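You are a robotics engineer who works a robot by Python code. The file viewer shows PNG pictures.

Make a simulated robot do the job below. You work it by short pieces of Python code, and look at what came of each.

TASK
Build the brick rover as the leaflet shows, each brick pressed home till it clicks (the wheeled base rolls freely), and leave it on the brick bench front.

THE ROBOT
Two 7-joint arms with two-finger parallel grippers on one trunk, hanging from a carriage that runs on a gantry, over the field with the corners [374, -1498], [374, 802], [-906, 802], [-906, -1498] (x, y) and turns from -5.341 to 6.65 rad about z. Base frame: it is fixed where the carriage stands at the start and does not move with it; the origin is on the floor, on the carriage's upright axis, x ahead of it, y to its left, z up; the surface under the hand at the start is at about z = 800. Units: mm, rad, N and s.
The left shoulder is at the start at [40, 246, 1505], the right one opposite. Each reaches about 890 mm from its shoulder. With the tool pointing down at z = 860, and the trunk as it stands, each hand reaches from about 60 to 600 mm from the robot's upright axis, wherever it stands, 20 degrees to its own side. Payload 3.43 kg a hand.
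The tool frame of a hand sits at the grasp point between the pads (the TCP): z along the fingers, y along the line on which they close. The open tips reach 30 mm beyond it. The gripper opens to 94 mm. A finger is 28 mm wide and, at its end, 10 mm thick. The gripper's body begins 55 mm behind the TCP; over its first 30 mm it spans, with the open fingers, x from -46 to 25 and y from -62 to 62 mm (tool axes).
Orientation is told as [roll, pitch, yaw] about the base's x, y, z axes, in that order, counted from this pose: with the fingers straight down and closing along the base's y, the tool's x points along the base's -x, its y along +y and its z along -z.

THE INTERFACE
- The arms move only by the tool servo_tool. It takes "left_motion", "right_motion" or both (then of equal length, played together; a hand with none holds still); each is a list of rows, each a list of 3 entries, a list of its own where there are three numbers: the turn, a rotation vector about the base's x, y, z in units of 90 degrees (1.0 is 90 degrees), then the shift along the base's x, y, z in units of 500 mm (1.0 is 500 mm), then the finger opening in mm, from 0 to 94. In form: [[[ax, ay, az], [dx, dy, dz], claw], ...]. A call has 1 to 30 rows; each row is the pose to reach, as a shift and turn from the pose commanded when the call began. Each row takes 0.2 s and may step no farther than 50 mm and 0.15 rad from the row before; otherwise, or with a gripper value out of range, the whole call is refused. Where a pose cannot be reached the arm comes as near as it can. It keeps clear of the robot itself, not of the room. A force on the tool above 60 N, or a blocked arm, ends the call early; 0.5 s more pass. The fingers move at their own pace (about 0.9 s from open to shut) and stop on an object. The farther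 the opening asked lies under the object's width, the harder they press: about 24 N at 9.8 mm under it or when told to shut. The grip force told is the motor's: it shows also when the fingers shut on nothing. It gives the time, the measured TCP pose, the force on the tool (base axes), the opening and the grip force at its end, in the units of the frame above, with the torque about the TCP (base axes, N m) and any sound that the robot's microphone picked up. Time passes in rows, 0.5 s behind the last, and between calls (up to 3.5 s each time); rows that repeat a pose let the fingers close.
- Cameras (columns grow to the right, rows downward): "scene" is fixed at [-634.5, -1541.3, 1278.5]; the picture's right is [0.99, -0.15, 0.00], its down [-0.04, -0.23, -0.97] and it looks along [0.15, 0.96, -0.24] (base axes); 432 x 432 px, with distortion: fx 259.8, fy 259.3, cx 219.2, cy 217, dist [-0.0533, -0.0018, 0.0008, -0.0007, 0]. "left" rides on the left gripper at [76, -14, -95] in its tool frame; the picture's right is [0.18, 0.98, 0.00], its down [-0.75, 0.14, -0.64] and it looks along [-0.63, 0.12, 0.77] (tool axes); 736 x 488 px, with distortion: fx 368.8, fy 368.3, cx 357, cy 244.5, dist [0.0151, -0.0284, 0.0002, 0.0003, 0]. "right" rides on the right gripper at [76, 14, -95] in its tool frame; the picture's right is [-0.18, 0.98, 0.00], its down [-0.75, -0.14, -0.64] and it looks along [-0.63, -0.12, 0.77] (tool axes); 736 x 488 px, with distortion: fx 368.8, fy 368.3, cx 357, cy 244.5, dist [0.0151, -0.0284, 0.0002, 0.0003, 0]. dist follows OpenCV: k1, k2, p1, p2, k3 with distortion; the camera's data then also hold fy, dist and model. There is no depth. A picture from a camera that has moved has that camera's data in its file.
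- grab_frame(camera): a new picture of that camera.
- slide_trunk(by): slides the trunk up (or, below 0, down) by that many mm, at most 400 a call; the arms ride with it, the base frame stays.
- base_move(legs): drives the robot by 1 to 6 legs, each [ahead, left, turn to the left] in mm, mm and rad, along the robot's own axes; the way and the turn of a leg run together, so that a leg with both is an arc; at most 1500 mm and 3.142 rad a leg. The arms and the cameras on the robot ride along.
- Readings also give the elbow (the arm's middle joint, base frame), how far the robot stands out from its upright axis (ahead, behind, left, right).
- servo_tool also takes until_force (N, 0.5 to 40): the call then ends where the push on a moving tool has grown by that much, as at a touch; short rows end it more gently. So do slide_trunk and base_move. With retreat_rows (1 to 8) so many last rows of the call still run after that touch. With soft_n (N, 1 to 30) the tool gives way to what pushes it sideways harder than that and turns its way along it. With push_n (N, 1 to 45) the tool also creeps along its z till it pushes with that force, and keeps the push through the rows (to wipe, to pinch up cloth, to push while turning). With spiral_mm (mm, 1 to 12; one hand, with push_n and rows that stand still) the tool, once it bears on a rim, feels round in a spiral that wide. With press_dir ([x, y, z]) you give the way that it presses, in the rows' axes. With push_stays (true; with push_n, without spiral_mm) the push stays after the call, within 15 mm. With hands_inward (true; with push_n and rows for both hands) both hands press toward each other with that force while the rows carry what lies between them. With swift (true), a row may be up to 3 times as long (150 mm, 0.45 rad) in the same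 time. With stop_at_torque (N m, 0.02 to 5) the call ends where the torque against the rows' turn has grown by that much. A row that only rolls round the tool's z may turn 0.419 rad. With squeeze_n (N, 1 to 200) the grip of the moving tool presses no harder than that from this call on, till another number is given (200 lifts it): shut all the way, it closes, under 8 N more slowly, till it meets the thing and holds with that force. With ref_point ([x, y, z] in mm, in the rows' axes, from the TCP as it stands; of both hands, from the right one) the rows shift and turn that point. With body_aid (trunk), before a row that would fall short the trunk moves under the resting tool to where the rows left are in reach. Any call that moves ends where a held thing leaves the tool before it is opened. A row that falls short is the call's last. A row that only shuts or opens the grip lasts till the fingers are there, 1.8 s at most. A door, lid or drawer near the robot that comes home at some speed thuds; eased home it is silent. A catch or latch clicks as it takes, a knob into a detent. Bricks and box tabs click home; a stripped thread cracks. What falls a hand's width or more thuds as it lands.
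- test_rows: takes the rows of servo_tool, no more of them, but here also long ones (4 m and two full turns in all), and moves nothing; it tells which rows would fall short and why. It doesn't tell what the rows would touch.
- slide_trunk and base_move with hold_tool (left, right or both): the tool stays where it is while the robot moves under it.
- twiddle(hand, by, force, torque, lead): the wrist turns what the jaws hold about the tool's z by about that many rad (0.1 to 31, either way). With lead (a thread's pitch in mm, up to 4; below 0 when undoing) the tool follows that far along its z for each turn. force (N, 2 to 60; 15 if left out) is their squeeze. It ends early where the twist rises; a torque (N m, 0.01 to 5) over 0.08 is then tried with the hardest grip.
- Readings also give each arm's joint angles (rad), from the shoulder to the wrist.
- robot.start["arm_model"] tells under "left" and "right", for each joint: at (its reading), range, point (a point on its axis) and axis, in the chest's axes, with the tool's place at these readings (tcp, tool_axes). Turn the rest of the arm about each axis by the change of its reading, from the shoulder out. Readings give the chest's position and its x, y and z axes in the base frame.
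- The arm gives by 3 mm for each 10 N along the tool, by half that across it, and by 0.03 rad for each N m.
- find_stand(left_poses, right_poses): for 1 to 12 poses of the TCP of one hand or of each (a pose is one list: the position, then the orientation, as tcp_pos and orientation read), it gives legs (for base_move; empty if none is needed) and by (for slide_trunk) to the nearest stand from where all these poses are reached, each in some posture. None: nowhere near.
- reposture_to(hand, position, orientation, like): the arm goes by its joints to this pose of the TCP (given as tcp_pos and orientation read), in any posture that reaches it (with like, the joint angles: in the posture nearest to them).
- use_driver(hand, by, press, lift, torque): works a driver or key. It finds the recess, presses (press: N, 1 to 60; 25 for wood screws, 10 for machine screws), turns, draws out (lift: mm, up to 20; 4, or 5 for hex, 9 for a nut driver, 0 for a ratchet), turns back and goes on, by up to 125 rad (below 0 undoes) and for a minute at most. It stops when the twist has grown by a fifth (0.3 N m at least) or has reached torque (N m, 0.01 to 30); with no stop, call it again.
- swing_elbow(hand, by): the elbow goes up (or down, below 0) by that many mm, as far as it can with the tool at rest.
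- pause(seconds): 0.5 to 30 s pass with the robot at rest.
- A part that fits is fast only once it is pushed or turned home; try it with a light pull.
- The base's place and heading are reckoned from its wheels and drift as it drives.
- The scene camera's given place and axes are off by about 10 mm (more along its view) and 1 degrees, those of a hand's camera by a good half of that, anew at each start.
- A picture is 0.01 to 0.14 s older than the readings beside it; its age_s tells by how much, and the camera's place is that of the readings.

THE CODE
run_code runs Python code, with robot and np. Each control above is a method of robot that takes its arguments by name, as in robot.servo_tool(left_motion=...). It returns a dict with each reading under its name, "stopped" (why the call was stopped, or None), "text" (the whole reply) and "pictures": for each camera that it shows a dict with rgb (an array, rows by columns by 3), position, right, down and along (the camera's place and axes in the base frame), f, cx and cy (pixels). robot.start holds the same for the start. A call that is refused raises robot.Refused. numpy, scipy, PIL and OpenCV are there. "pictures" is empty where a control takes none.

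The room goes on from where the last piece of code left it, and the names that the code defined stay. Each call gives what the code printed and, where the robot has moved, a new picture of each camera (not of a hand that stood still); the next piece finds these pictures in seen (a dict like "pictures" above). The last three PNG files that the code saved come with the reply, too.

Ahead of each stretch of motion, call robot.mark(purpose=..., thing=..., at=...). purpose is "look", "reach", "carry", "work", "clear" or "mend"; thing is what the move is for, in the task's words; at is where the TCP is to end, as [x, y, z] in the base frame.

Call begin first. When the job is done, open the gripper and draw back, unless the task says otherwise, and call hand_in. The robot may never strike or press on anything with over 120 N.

Request:
begin()

```text
The code runs in /workdir/runs/start0.
t: 0.0
left_tcp_pos: [530.5, 358.0, 1037.0]
left_orientation: [-0.001, 0.0, 0.0]
left_wrist_force: [0.6, 0.3, 0.0]
left_ft_torque: [0.02, 0.01, 0.0]
left_grip_width: 94.1
left_grip_force: 0.0
left_joint angles: [0.33, 0.084, 0.178, 1.401, 0.119, -1.742, -0.312]
left_elbow: [179.6, 278.9, 1195.7]
right_tcp_pos: [506.4, -23.4, 1101.0]
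right_orientation: [0.0, 0.001, -0.001]
right_wrist_force: [-0.7, -0.2, 0.4]
right_ft_torque: [0.03, 0.02, 0.0]
right_grip_width: 94.2
right_grip_force: 0.0
right_joint angles: [0.391, -0.147, -0.48, 1.477, 0.176, -1.894, 0.328]
right_elbow: [191.0, -183.4, 1206.9]
trunk travel left (down, up): [-738.0, 43.0]
robot x, y, heading: [-0.7, 5.3, -0.001]
stands out: [579.0, 94.0, 420.0, 311.0]
chest position: [0.5, 1.2, 1504.4]
chest axes: [[1.0, 0.0, 0.0], [0.0, 1.0, 0.0], [0.0, 0.0, 1.0]]
at 0 s; pictures: scene, right, left
```

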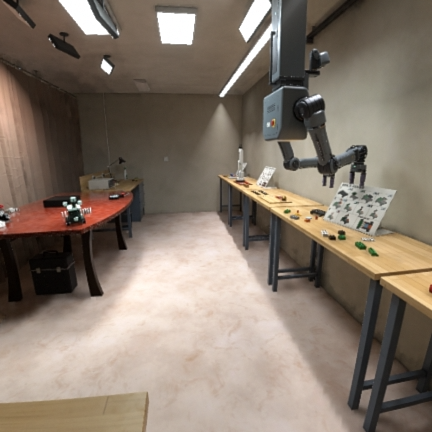

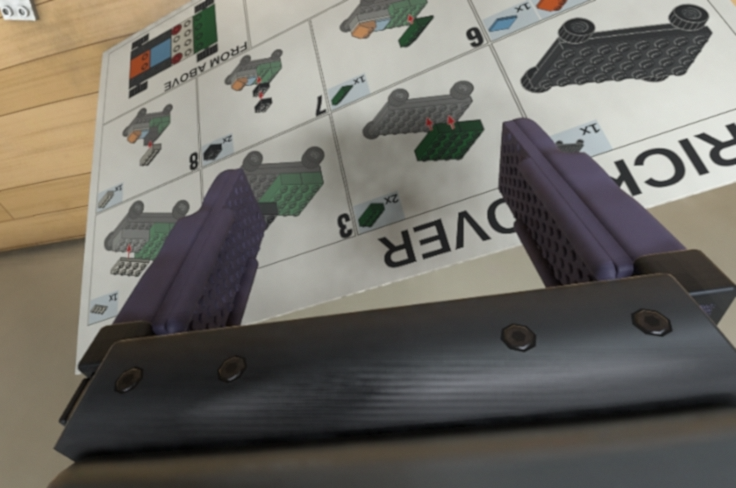

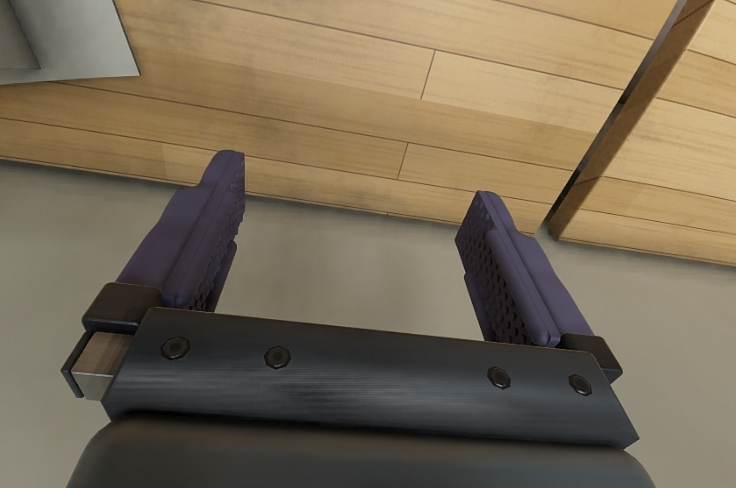

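```python
import numpy as np, cv2, os
from PIL import Image
print(os.getcwd(), os.listdir('.'))
S=robot.start
print(S.keys())
for k,p in S['pictures'].items():
    print(k,{a:(b if a!='rgb' else b.shape) for a,b in p.items()})
print(S['arm_model'])
im=Image.fromarray(S['pictures']['scene']['rgb'])
im.crop((260,150,432,300)).resize((1376,1200),Image.LANCZOS).save('a.png')
Image.fromarray(S['pictures']['right']['rgb']).rotate(180).resize((1472,976),Image.LANCZOS).save('b.png')
print([m for m in dir(robot) if not m.startswith('_')])
```

```text
/workdir/runs/start0 ['now.json', '.link', '.new', '.mark', '.shown', 'printed.txt', 'pics']
dict_keys(['stopped', 'text', 't', 'left_tcp_pos', 'left_orientation', 'left_wrist_force', 'left_ft_torque', 'left_grip_width', 'left_grip_force', 'left_joint angles', 'left_elbow', 'right_tcp_pos', 'right_orientation', 'right_wrist_force', 'right_ft_torque', 'right_grip_width', 'right_grip_force', 'right_joint angles', 'right_elbow', 'trunk travel left (down, up)', 'robot x, y, heading', 'stands out', 'chest position', 'chest axes', 'pictures', 'arm_model'])
scene {'position': array([ -634.5, -1541.3,  1278.5]), 'right': array([ 0.9885, -0.1515,  0.    ]), 'down': array([-0.036 , -0.2347, -0.9714]), 'along': array([ 0.1471,  0.9602, -0.2374]), 'f': 259.8, 'cx': 219.2, 'cy': 217.0, 'fy': 259.3, 'dist': array([-0.0533, -0.0018,  0.0008, -0.0007,  0.    ]), 'model': 'radial', 'age_s': 0.062, 'rgb': (432, 432, 3)}
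right {'position': array([ 429.8,   -7.5, 1195.6]), 'right': array([1.836e-01, 9.830e-01, 1.000e-04]), 'down': array([ 0.7542, -0.141 ,  0.6413]), 'along': array([ 0.6304, -0.1177, -0.7673]), 'f': 368.8, 'cx': 357.0, 'cy': 244.5, 'fy': 368.3, 'dist': array([ 0.0151, -0.0284,  0.0002,  0.0003,  0.    ]), 'model': 'radial', 'age_s': 0.017, 'rgb': (488, 736, 3)}
left {'position': array([ 453.5,  344.3, 1131.7]), 'right': array([-0.1832,  0.9831,  0.001 ]), 'down': array([0.7541, 0.1399, 0.6417]), 'along': array([ 0.6307,  0.1183, -0.7669]), 'f': 368.8, 'cx': 357.0, 'cy': 244.5, 'fy': 368.3, 'dist': array([ 0.0151, -0.0284,  0.0002,  0.0003,  0.    ]), 'model': 'radial', 'age_s': 0.021, 'rgb': (488, 736, 3)}
{'left': {'at': [0.33074, 0.08343, 0.17733, 1.4008, 0.11921, -1.74184, -0.31206], 'range': [[-1.15192, 2.96706], [-0.40143, 2.56563], [-2.56563, 2.56563], [0.03491, 2.51327], [-1.46608, 1.46608], [-2.00713, 2.00713], [-3.00197, 3.00197]], 'point': [[40.0, 173.2, 0.0], [40.0, 246.2, 0.0], [72.9, 254.6, -95.8], [178.6, 279.9, -308.9], [457.5, 334.5, -291.8], [530.8, 358.2, -278.5], [530.8, 358.2, -333.5]], 'axis': [[0.0, -1.0, 0.0], [0.9458, 0.0, 0.3247], [-0.3236, -0.0833, 0.9425], [0.1934, -0.9809, -0.0203], [-0.1622, -0.0523, 0.9854], [0.307, -0.9517, 0.0], [-0.0001, 0.0, 1.0]], 'slides': [False, False, False, False, False, False, False], 'tcp': [530.9, 358.2, -468.5], 'tool_axes': [[-1.0, -0.0001, -0.0001], [-0.0001, 1.0, 0.0], [0.0001, 0.0, -1.0]]}, 'right': {'at': [0.39113, -0.14678, -0.47909, 1.47655, 0.1768, -1.89421, 0.32882], 'range': [[-1.15192, 2.96706], [-0.40143, 2.56563], [-2.56563, 2.56563], [0.03491, 2.51327], [-1.46608, 1.46608], [-2.00713, 2.00713], [-3.00197, 3.00197]], 'point': [[40.0, -173.2, 0.0], [40.0, -246.2, 0.0], [78.3, -231.3, -92.9], [192.6, -182.4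, -297.3], [436.0, -46.8, -238.4], [506.1, -22.9, -213.6], [506.1, -22.9, -268.6]], 'axis': [[0.0, -1.0, 0.0], [-0.9245, 0.0, -0.3813], [0.3772, 0.1462, -0.9145], [0.4757, -0.8779, 0.0559], [0.3007, 0.1026, -0.9482], [0.3228, -0.9465, 0.0], [0.0, 0.0, -1.0]], 'slides': [False, False, False, False, False, False, False], 'tcp': [506.1, -22.9, -403.6], 'tool_axes': [[-1.0, 0.0, 0.0], [0.0, 1.0, 0.0], [0.0, 0.0, -1.0]]}}
['Refused', 'start']
at 0 s; pictures: a.png, b.png
```

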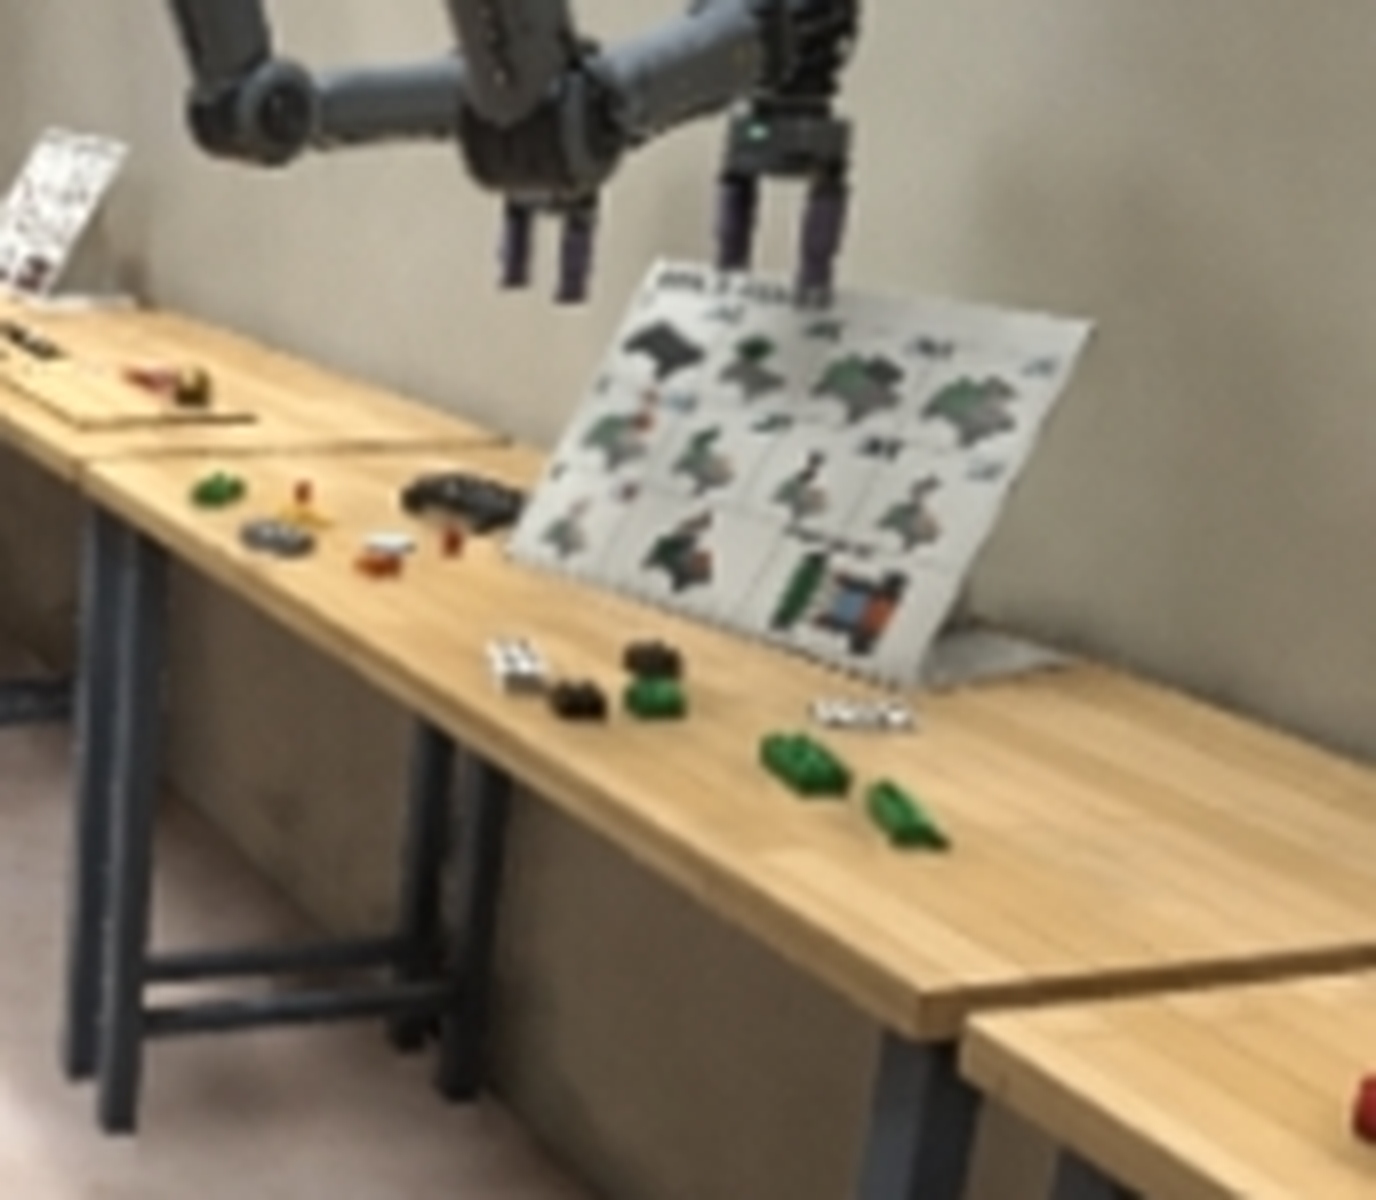

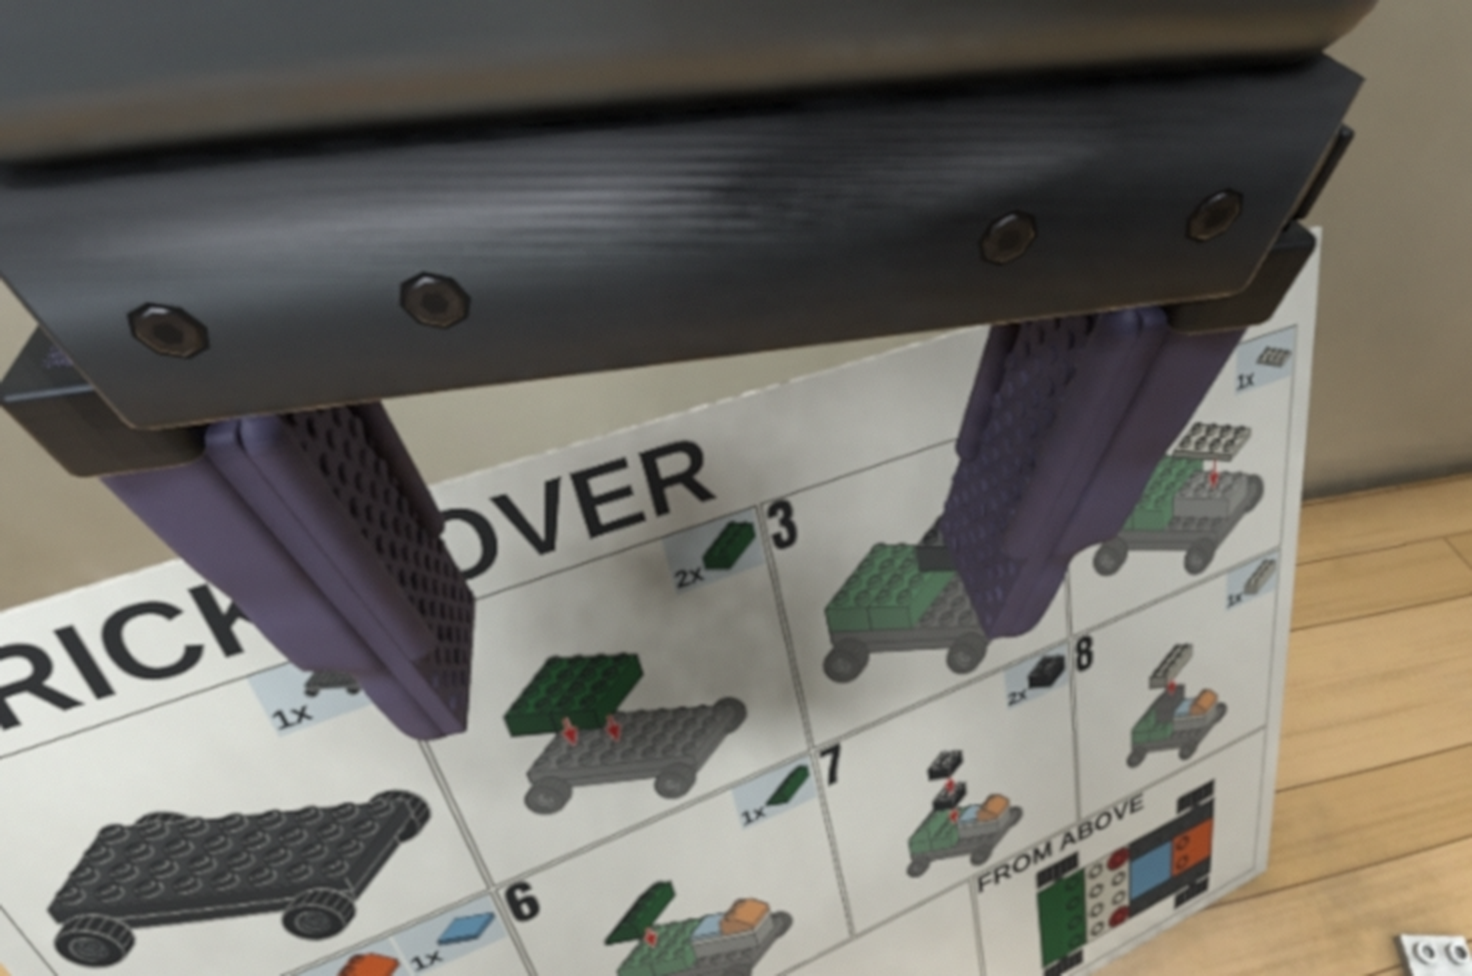

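```python
from scipy.spatial.transform import Rotation as Rot
def K(p): return np.array([[p['f'],0,p['cx']],[0,p['fy'],p['cy']],[0,0,1.]])
def Rc(p):
    M=np.array([p['right'],p['down'],p['along']],float).T
    U,_,Vt=np.linalg.svd(M); return U@Vt
def ray(p,uv):
    uv=np.array(uv,float).reshape(-1,1,2)
    n=cv2.undistortPoints(uv,K(p),np.array(p['dist'],float)).reshape(-1,2)
    return (Rc(p)@np.c_[n,np.ones(len(n))].T).T
def onz(p,uv,z):
    d=ray(p,uv); o=np.array(p['position'],float)
    return o+d*((z-o[2])/d[:,2])[:,None]
def proj(p,X):
    X=np.array(X,float).reshape(-1,3)
    c=(X-p['position'])@Rc(p)
    uv,_=cv2.projectPoints(c,np.zeros(3),np.zeros(3),K(p),np.array(p['dist'],float))
    return uv.reshape(-1,2)
np.set_printoptions(precision=1,suppress=True,linewidth=160)
sc=S['pictures']['scene']
def c2(u,v): return (260+u/8-0.5,150+v/8-0.5)
for n,uv in dict(bcornerNear=(920,995),bcornerFar=(85,465),bbackFar=(530,445),leafL=(510,550),leafR=(915,690),standback=(1075,660),base=(465,515),green1=(218,497),grey=(278,545),red1=(303,498),yel=(300,520),red2=(452,550),white=(390,548),orange=(380,570),white2=(518,680),black1=(578,712),black2=(652,672),green2=(655,708),white3=(862,720),green3=(805,778),green4=(905,828)).items():
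    print(n,onz(sc,c2(*uv),800)[0])
r=S['pictures']['right']
print(onz(r,[(20,10),(97,240),(0,250)],800))
l=S['pictures']['left']
print(onz(l,[(140,75),(0,160),(540,232),(690,0)],800))
print(os.listdir('pics'))
```

```text
bcornerNear [ 147.9 -685.   800. ]
bcornerFar [176.5 680.8 800. ]
bbackFar [754.5 718.2 800. ]
leafL [446.3 233.7 800. ]
leafR [ 520.9 -223.3  800. ]
standback [ 710.  -175.2  800. ]
base [480.1 379.4 800. ]
green1 [260.1 498.1 800. ]
grey [231.9 286.5 800. ]
red1 [348.5 480.1 800. ]
yel [299.9 383.4 800. ]
red2 [390.2 242.2 800. ]
white [334.4 258.7 800. ]
orange [284.5 181.2 800. ]
white2 [ 230.1 -150.1  800. ]
black1 [ 232.2 -228.9  800. ]
black2 [ 346. -148.  800.]
green2 [ 294.5 -229.8  800. ]
white3 [ 429.7 -280.4  800. ]
green3 [ 305.8 -382.5  800. ]
green4 [ 308.4 -475.   800. ]
[[ 417.1 -324.3  800. ]
 [ 680.7 -420.3  800. ]
 [ 670.8 -573.1  800. ]]
[[575.5 180.4 800. ]
 [683.1  26.  800. ]
 [670.  596.9 800. ]
 [438.  602.2 800. ]]
['001_scene.png', '001_right.png', '000_scene.png', '000_left.json', '001_right.json', '000_left.png', '000_scene.json', '000_right.png', '001_left.png', '001_left.json', '001_scene.json', '000_right.json']
at 0 s; pictures: none, as the robot has not moved
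```

```python
def tri(obs):
    A=np.zeros((3,3));b=np.zeros(3)
    L=[]
    for p,uv in obs:
        d=ray(p,uv)[0];d/=np.linalg.norm(d);o=np.array(p['position'],float)
        M=np.eye(3)-np.outer(d,d);A+=M;b+=M@o;L.append((M,o))
    X=np.linalg.solve(A,b)
    return X,[round(float(np.linalg.norm(M@(X-o))),1) for M,o in L]
print(tri([(sc,c2(1092,322)),(r,(76,374))]))
print(tri([(sc,c2(915,690)),(r,(102.5,54))]))
print(onz(r,[(102.5,54)],800))
print(S['text'])
print(open('pics/000_left.json').read())
```

```text
(array([ 616. , -231.8, 1073.6]), [9.7, 9.7])
(array([ 474.4, -265.7,  813.6]), [7.8, 7.8])
[[ 469.6 -268.6  800. ]]
t: 0.0
left_tcp_pos: [530.5, 358.0, 1037.0]
left_orientation: [-0.001, 0.0, 0.0]
left_wrist_force: [0.6, 0.3, 0.0]
left_ft_torque: [0.02, 0.01, 0.0]
left_grip_width: 94.1
left_grip_force: 0.0
left_joint angles: [0.33, 0.084, 0.178, 1.401, 0.119, -1.742, -0.312]
left_elbow: [179.6, 278.9, 1195.7]
right_tcp_pos: [506.4, -23.4, 1101.0]
right_orientation: [0.0, 0.001, -0.001]
right_wrist_force: [-0.7, -0.2, 0.4]
right_ft_torque: [0.03, 0.02, 0.0]
right_grip_width: 94.2
right_grip_force: 0.0
right_joint angles: [0.391, -0.147, -0.48, 1.477, 0.176, -1.894, 0.328]
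right_elbow: [191.0, -183.4, 1206.9]
trunk travel left (down, up): [-738.0, 43.0]
robot x, y, heading: [-0.7, 5.3, -0.001]
stands out: [579.0, 94.0, 420.0, 311.0]
chest position: [0.5, 1.2, 1504.4]
chest axes: [[1.0, 0.0, 0.0], [0.0, 1.0, 0.0], [0.0, 0.0, 1.0]]
{"position": [453.5, 344.3, 1131.7], "right": [-0.1832, 0.9831, 0.001], "down": [0.7541, 0.1399, 0.6417], "along": [0.6307, 0.1183, -0.7669], "f": 368.8, "cx": 357.0, "cy": 244.5, "fy": 368.3, "dist": [0.0151, -0.0284, 0.0002, 0.0003, 0], "model": "radial", "age_s": 0.021}
at 0 s; pictures: none, as the robot has not moved
```

```python
from scipy.spatial.transform import Slerp
from scipy.interpolate import PchipInterpolator
R0=np.diag([-1.,1,-1])
def Rof(o): return Rot.from_euler('xyz',o).as_matrix()@R0
def oof(R): return Rot.from_matrix(R@R0.T).as_euler('xyz')
last=dict(S)
grip={'left':94.,'right':94.}
def pose(h): return np.array(last[h+'_tcp_pos'],float),np.array(last[h+'_orientation'],float)
def path(h,wps,n=None,step=40,astep=0.12,g=None,ease=True):
    """wps: list of (pos, orientation[, grip]); returns dense sampler -> rows"""
    p0,o0=pose(h)
    P=[p0];O=[o0];G=[grip[h]]
    for w in wps:
        P.append(np.array(w[0],float));O.append(np.array(w[1],float) if w[1] is not None else O[-1]);G.append(w[2] if len(w)>2 else G[-1])
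    P=np.array(P);O=np.array(O);G=np.array(G)
    d=[max(np.linalg.norm(P[i+1]-P[i])/step,np.linalg.norm(O[i+1]-O[i])/astep,0.05) for i in range(len(P)-1)]
    s=np.r_[0,np.cumsum(d)]
    if n is None: n=int(np.ceil(s[-1]*(1.2 if ease else 1)))+(1 if ease else 0)
    n=max(n,1)
    t=np.arange(1,n+1)/n
    if ease: t=0.65*t+0.35*(3*t*t-2*t**3)
    t=t*s[-1]
    X=np.c_[P,O,G]
    Y=PchipInterpolator(s,X)(t) if len(P)>2 else X[0]+np.outer(t/s[-1],X[1]-X[0])
    Ri=Rof(o0)
    rows=[]
    for y in Y:
        rv=Rot.from_matrix(Rof(y[3:6])@Ri.T).as_rotvec()/(np.pi/2)
        rows.append([rv.tolist(),((y[:3]-p0)/500).tolist(),float(np.clip(y[6],0,94))])
    return rows
def upd(r,quiet=False):
    global last
    last={**last,**r}
    if not quiet:
        print('t',r.get('t'),'stopped',r.get('stopped'))
        for h in('left','right'):
            if h+'_tcp_pos' in r:
                print(' ',h,r[h+'_tcp_pos'],r[h+'_orientation'],'F',r.get(h+'_wrist_force'),'T',r.get(h+'_ft_torque'),'w',r.get(h+'_grip_width'),r.get(h+'_grip_force'))
        known=('t:','left_','right_','trunk travel','robot x','stands out','chest')
        for ln in r['text'].split('\n'):
            if ln.strip() and not ln.startswith(known): print('  >',ln)
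    return r
def mk(L=None,R=None,**kw):
    a={}
    n=max(len(path(h,w,**kw)) for h,w in (('left',L),('right',R)) if w)
    kw={k:v for k,v in kw.items() if k!='n'}
    if L: a['left_motion']=path('left',L,n=n,**kw)
    if R: a['right_motion']=path('right',R,n=n,**kw)
    return a
def go(L=None,R=None,opts={},**kw):
    a=mk(L,R,**kw)
    r=robot.servo_tool(**a,**opts)
    for h in('left','right'):
        if h+'_motion' in a: grip[h]=a[h+'_motion'][-1][2]
    return upd(r)
def test(L=None,R=None,**kw):
    r=robot.test_rows(**mk(L,R,**kw)); print(r['text'])
Lw=[((380,300,1045),(0,-0.2,0)),((315,-10,1050),(0,-0.62,0))]
Rw=[((400,-130,1095),(0,0,0)),((250,-330,1020),(0,0.15,0))]
test(Lw,Rw)
```

```text
right hand would fall short: row 6, 7, 8, 9, 10, 11, 12, 13, 14, 15, 16 (row 6: the arm would meet the robot's body; short by 26.0 mm and 0.0 rad; another posture of the arm reaches the last pose; with body_aid the robot looks for a place from which the rows are in reach)
at 0 s; pictures: scene
```

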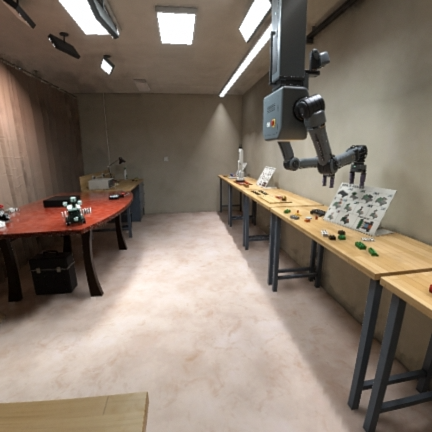

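```python
for Rw in ([((470,-220,1110),(0,0,0)),((260,-340,1020),(0,0.15,0))],
           [((440,-200,1060),(0,0,0)),((260,-340,1000),(0,0.15,0))],
           [((440,-200,1060),(0,0,0)),((260,-340,1000),(0,0.0,0))],
           [((400,-130,1020),(0,0,0)),((260,-340,980),(0,0.15,0))],):
    test(Lw,Rw)
```

```text
right hand would fall short: row 4, 5, 6, 7, 8, 9, 10, 11, 12, 13, 14, 15, 16 (row 4: the arm would meet the robot's body; short by 28.0 mm and 0.0 rad; another posture of the arm reaches the last pose; with body_aid the robot looks for a place from which the rows are in reach)
right hand would fall short: row 6, 7, 8, 9, 10, 11, 12, 13, 14, 15, 16 (row 6: the arm would meet the robot's body; short by 29.0 mm and 0.0 rad; another posture of the arm reaches the last pose; with body_aid the robot looks for a place from which the rows are in reach)
right hand would fall short: row 6, 7, 8, 9, 10, 11, 12, 13, 14, 15, 16 (row 6: the arm would meet the robot's body; short by 29.0 mm and 0.0 rad; another posture of the arm reaches the last pose; with body_aid the robot looks for a place from which the rows are in reach)
right hand would fall short: row 15, 16 (row 15: the arm would meet the robot's body; short by 11.0 mm and 0.017 rad; another posture of the arm reaches the last pose; with body_aid the robot looks for a place from which the rows are in reach)
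at 0 s; pictures: scene
```

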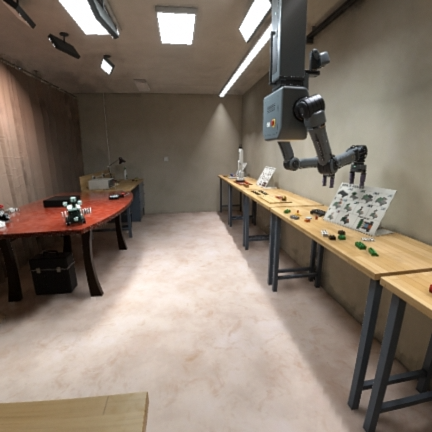

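```python
r=robot.find_stand(left_poses=[[315,-10,1050,0,-0.62,0],[470,370,830,0,0,0],[230,290,820,0,0,0],[300,40,830,0,0,0],[230,330,1010,0,0,0]],right_poses=[[260,-340,1000,0,0.15,0],[230,-150,820,0,0,0],[300,0,830,0,0,0],[300,0,830,0,0,1.57],[300,0,830,0,0,-1.57],[300,-480,820,0,0,0]])
print(r['text'])
AM=S['arm_model']
for Rw in ([((400,-130,1020),(0,0,0)),((280,-300,985),(0,0.2,0))],[((400,-130,1020),(0,0,0)),((300,-320,1000),(0,0.3,0))],[((400,-130,1020),(0,0,0)),((250,-300,960),(0,0.1,0))]):
    test(Lw,Rw)
```

```text
legs: []
by: -100.0
right hand would fall short: row 13, 14, 15, 16 (row 13: the arm would meet the robot's body; short by 12.0 mm and 0.017 rad; another posture of the arm reaches the last pose; with body_aid the robot looks for a place from which the rows are in reach)
right hand would fall short: row 11, 12, 13, 14, 15, 16 (row 11: the arm would meet the robot's body; short by 8.0 mm and 0.017 rad; another posture of the arm reaches the last pose; with body_aid the robot looks for a place from which the rows are in reach)
every row is in reach
at 0 s; pictures: scene
```

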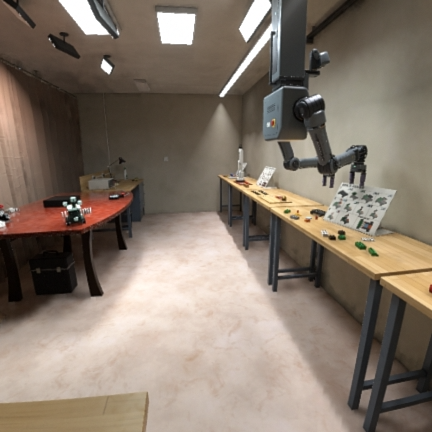

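```python
robot.mark(purpose="look",thing="leaflet and bricks",at=[315,-10,1050])
Rw=[((400,-130,1020),(0,0,0)),((250,-300,960),(0,0.1,0))]
r=go(Lw,Rw)
V={}
def snap(h,name,n=1):
    ps=[]
    for i in range(n):
        q=robot.grab_frame(camera=h); ps.append(q['pictures'][h])
    p=dict(ps[-1]); p['rgb']=np.mean([x['rgb'].astype(np.float32) for x in ps],0).round().astype(np.uint8)
    p['tcp']=np.array(q[h+'_tcp_pos']) if h+'_tcp_pos' in q else None
    p['ori']=np.array(q[h+'_orientation']) if h+'_orientation' in q else None
    V[name]=p; return p
p=snap('left','L1',6); q=snap('right','R1',6)
print(p['tcp'],p['ori'])
Image.fromarray(p['rgb']).rotate(180).resize((1840,1220),Image.LANCZOS).save('a.png')
Image.fromarray(q['rgb']).rotate(180).resize((1472,976),Image.LANCZOS).save('b.png')
```

```text
t 4.2 stopped None
  left [311.9, -9.3, 1048.4] [0.007, -0.617, 0.002] F [0.1, -0.1, 0.5] T [-0.01, 0.02, 0.0] w 94.1 0.1
  right [250.8, -299.4, 962.1] [0.002, 0.096, 0.004] F [-0.8, 0.5, 0.1] T [0.0, 0.02, -0.01] w 94.2 0.1
  > left joints allow a turn about the tool's z of: [5.585, -2.094]
  > right joints allow a turn about the tool's z of: [4.014, -1.92]
None None
at 4 s; pictures: scene, right, left, a.png, b.png
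```

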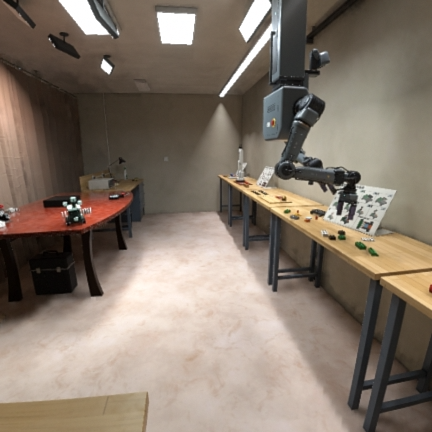

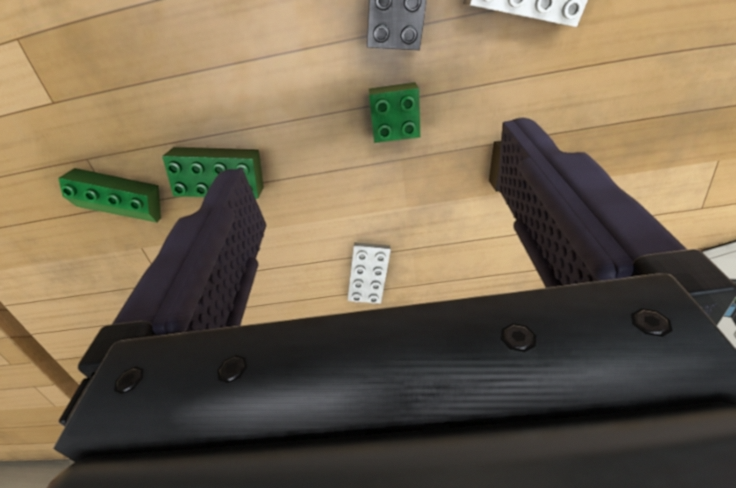

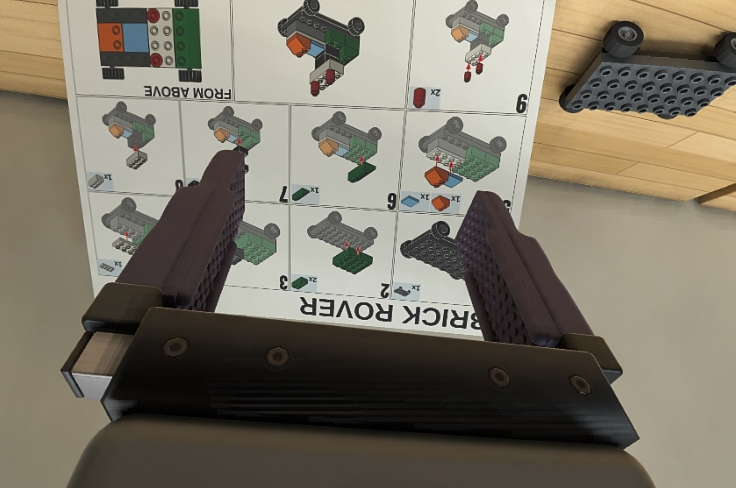

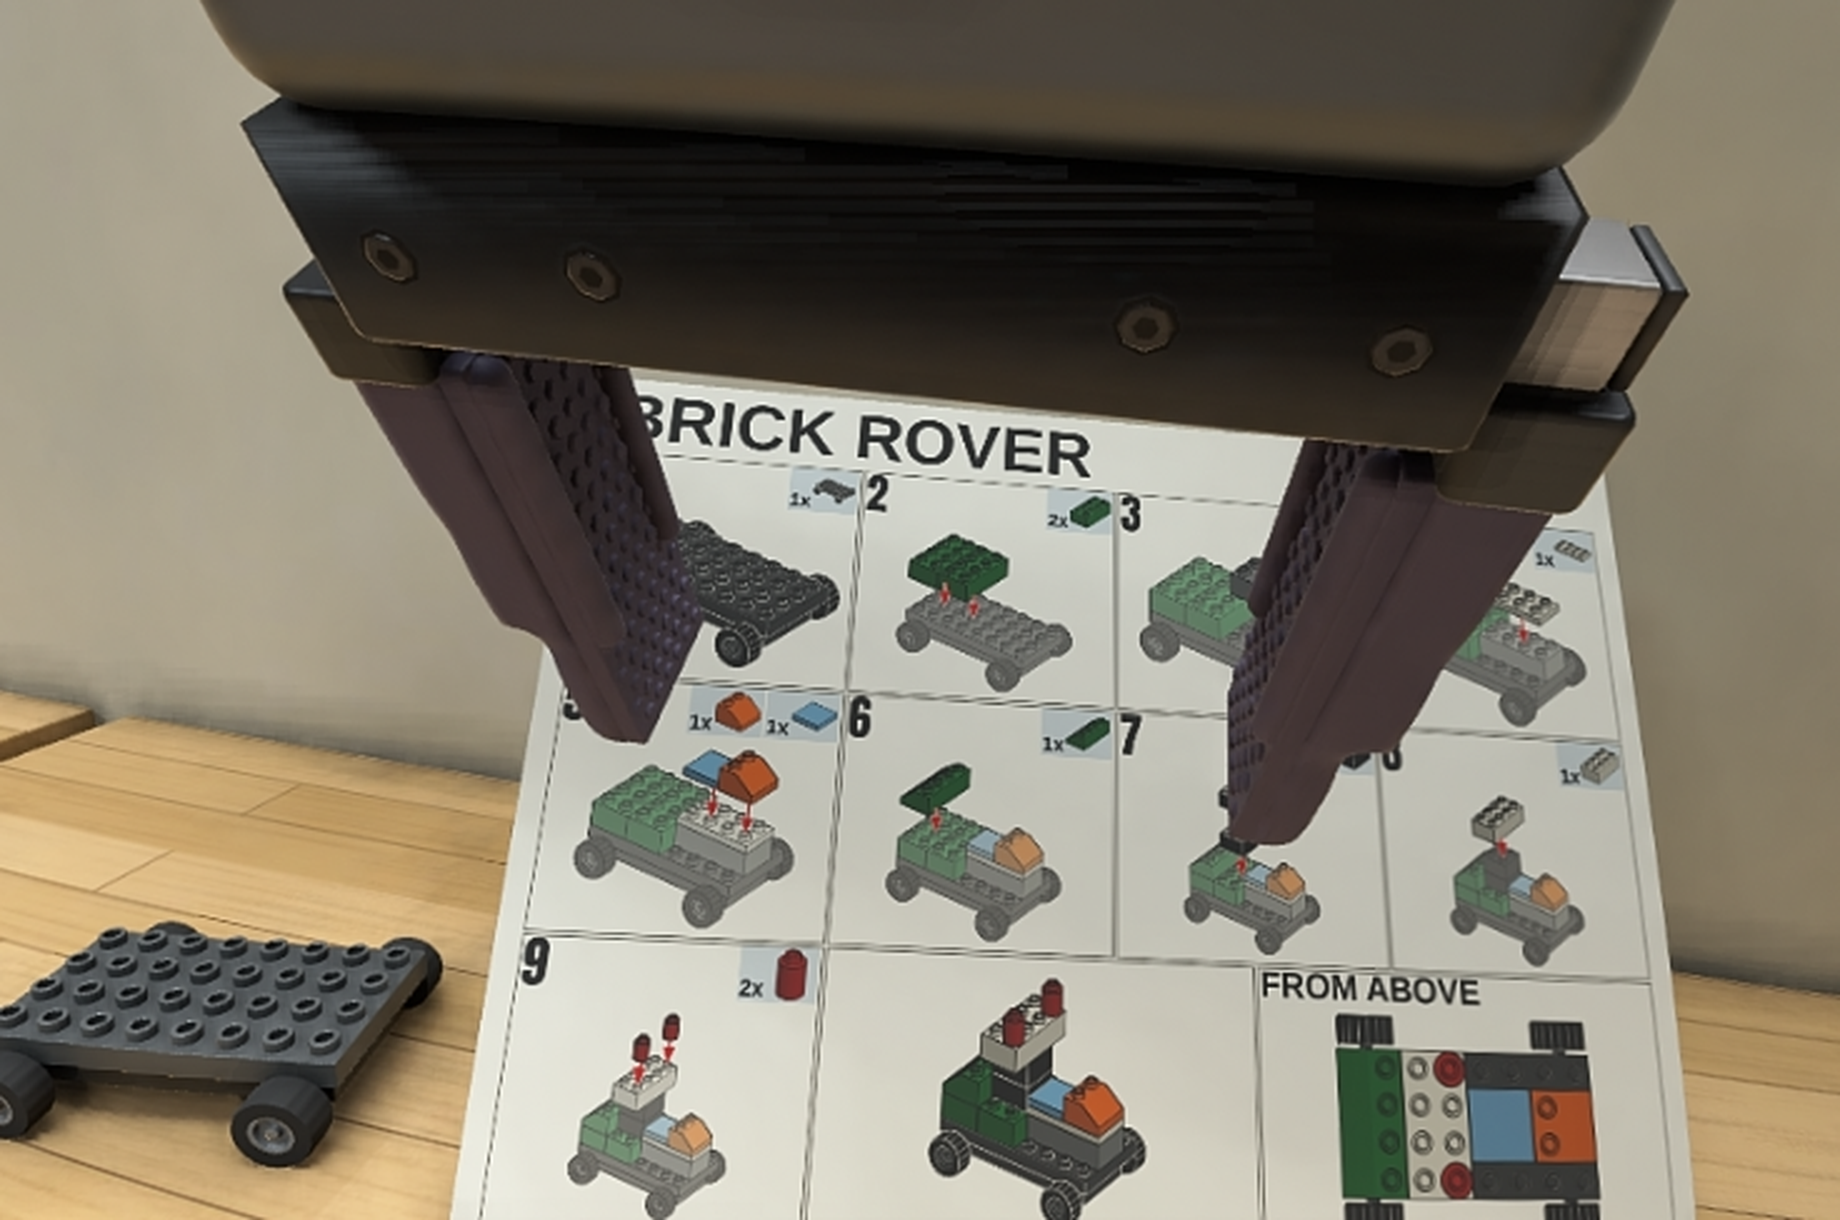

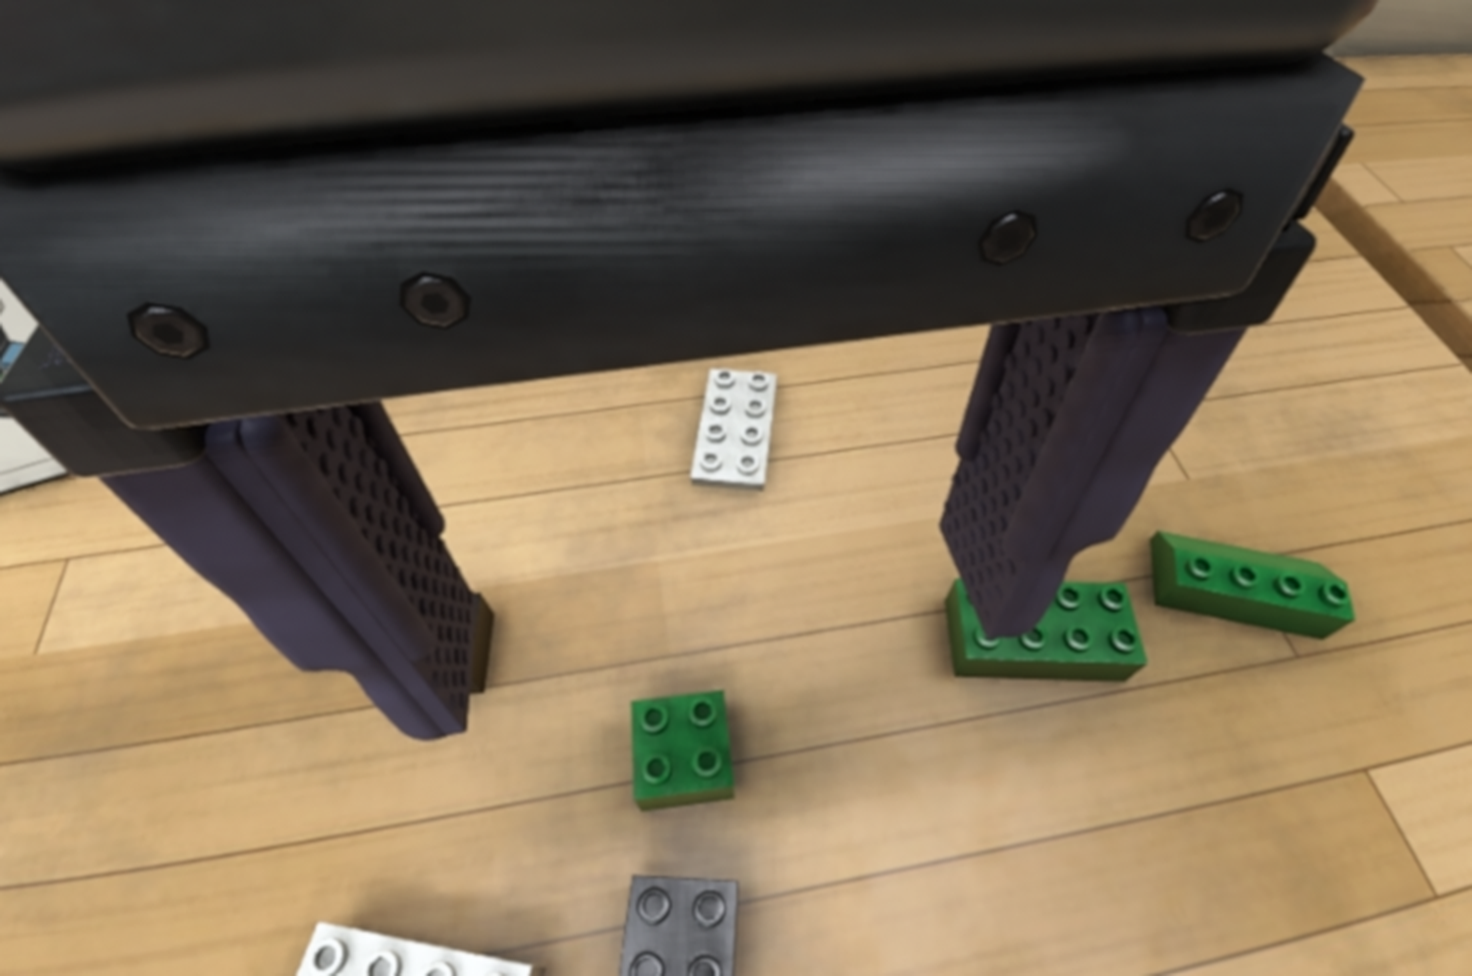

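```python
def zoom(p,box,s,name,rot=True):
    im=Image.fromarray(p['rgb'])
    if rot: im=im.rotate(180)
    im.crop(box).resize((int((box[2]-box[0])*s),int((box[3]-box[1])*s)),Image.BICUBIC).save(name)
p=V['L1']
zoom(p,(200,180,450,385),6,'a.png')
zoom(p,(430,190,680,395),6,'b.png')
zoom(p,(320,370,680,488),5,'c.png')
print(q.keys())
```

```text
dict_keys(['position', 'right', 'down', 'along', 'f', 'cx', 'cy', 'fy', 'dist', 'model', 'age_s', 'rgb', 'tcp', 'ori'])
at 4 s; pictures: a.png, b.png, c.png
```

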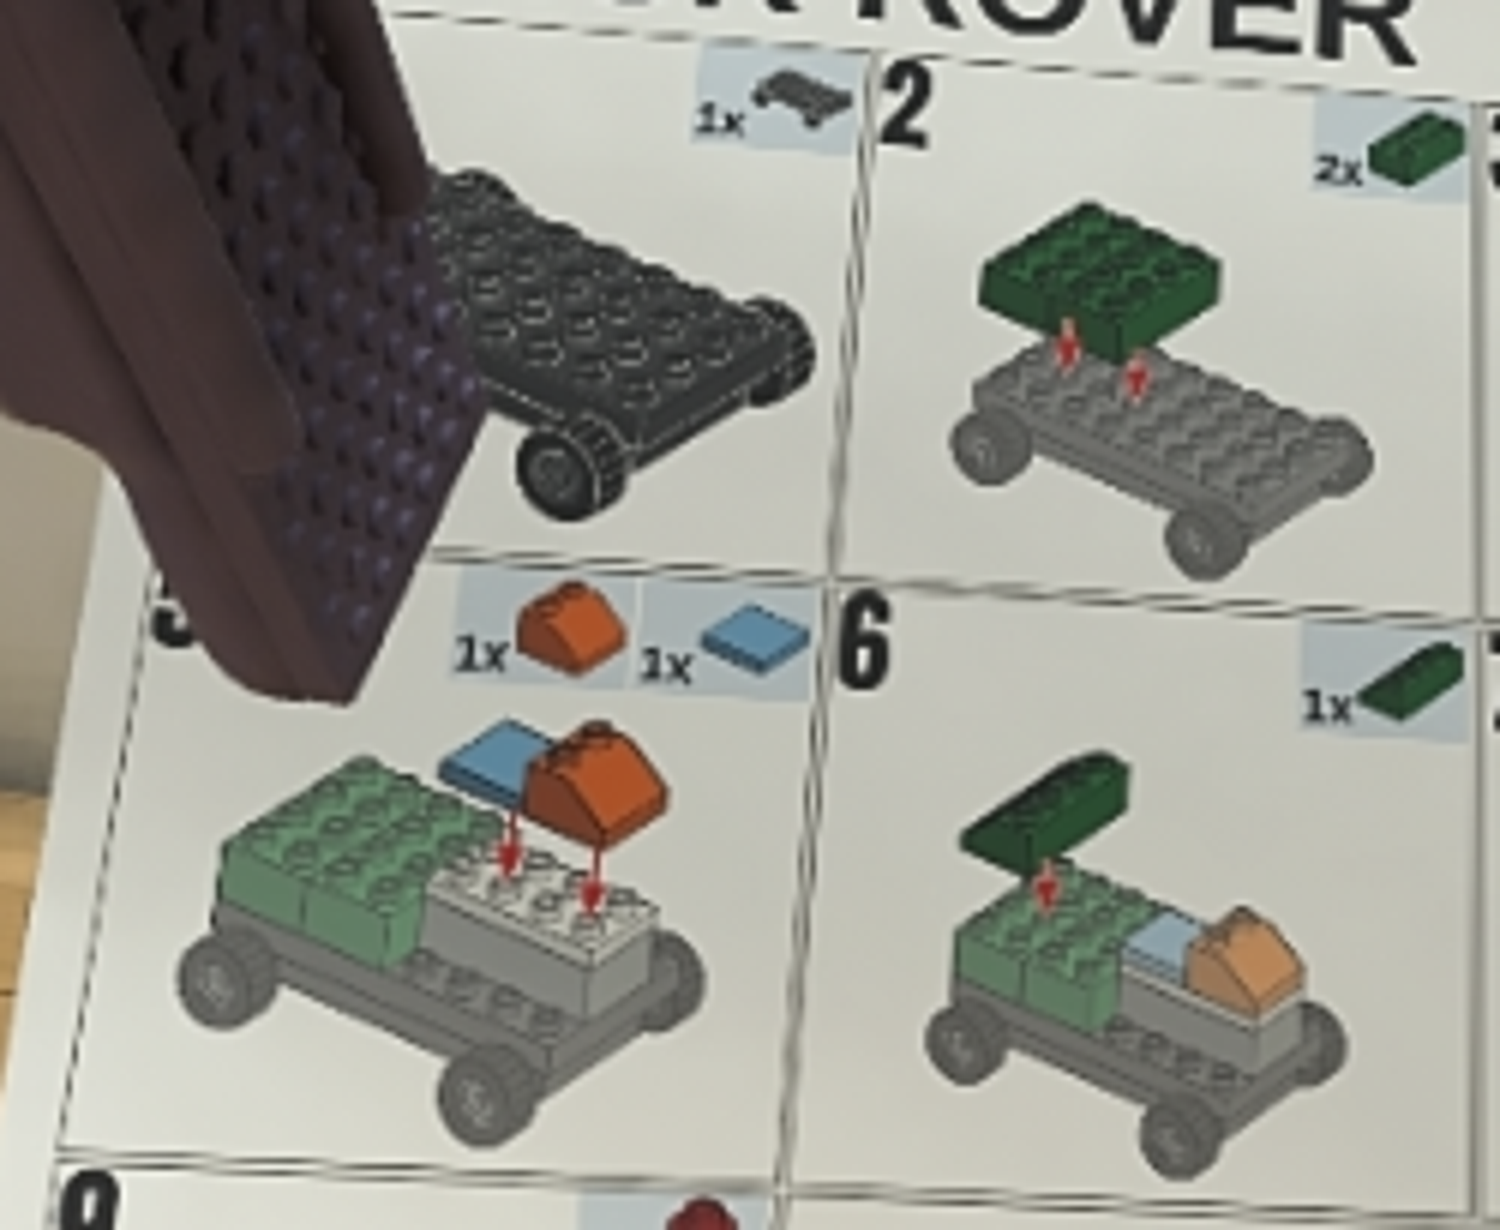

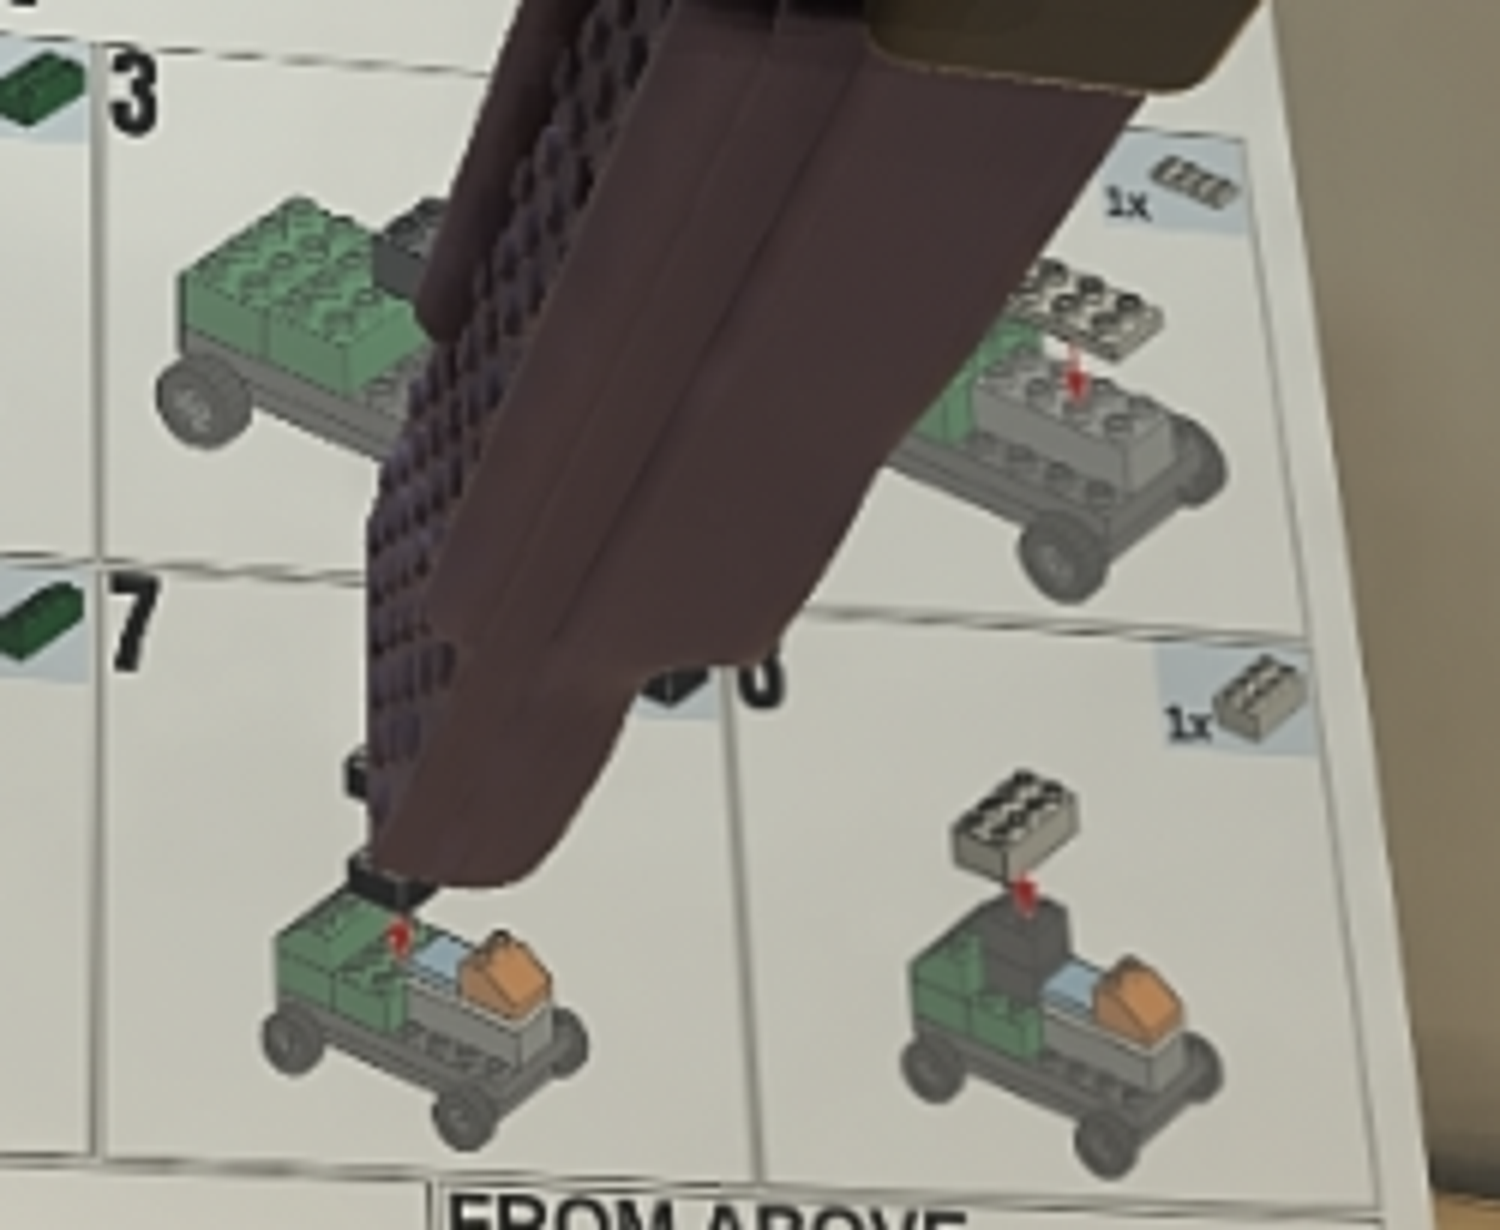

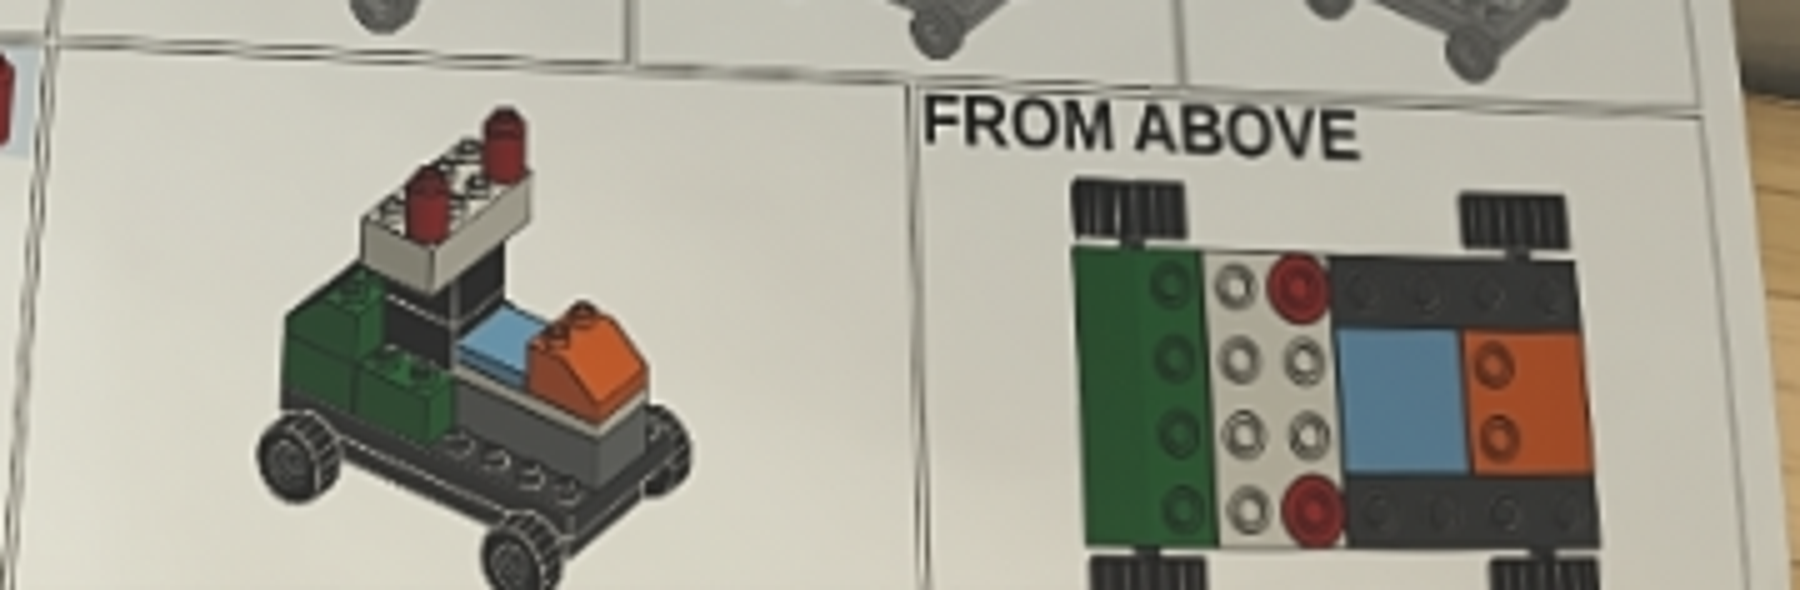

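```python
for w in [((250,330,1000),(0,0,0)),((230,330,1000),(0,-0.05,0)),((250,340,980),(0,0.05,0))]:
    test([w])
print(onz(V['L1'],[(736-283/2.5,488-1165/2.5),(736-5/2.5,488-1138/2.5)],800))
```

```text
every row is in reach
every row is in reach
every row is in reach
[[410.  209.5 800. ]
 [389.8 303.9 800. ]]
at 4 s; pictures: scene
```

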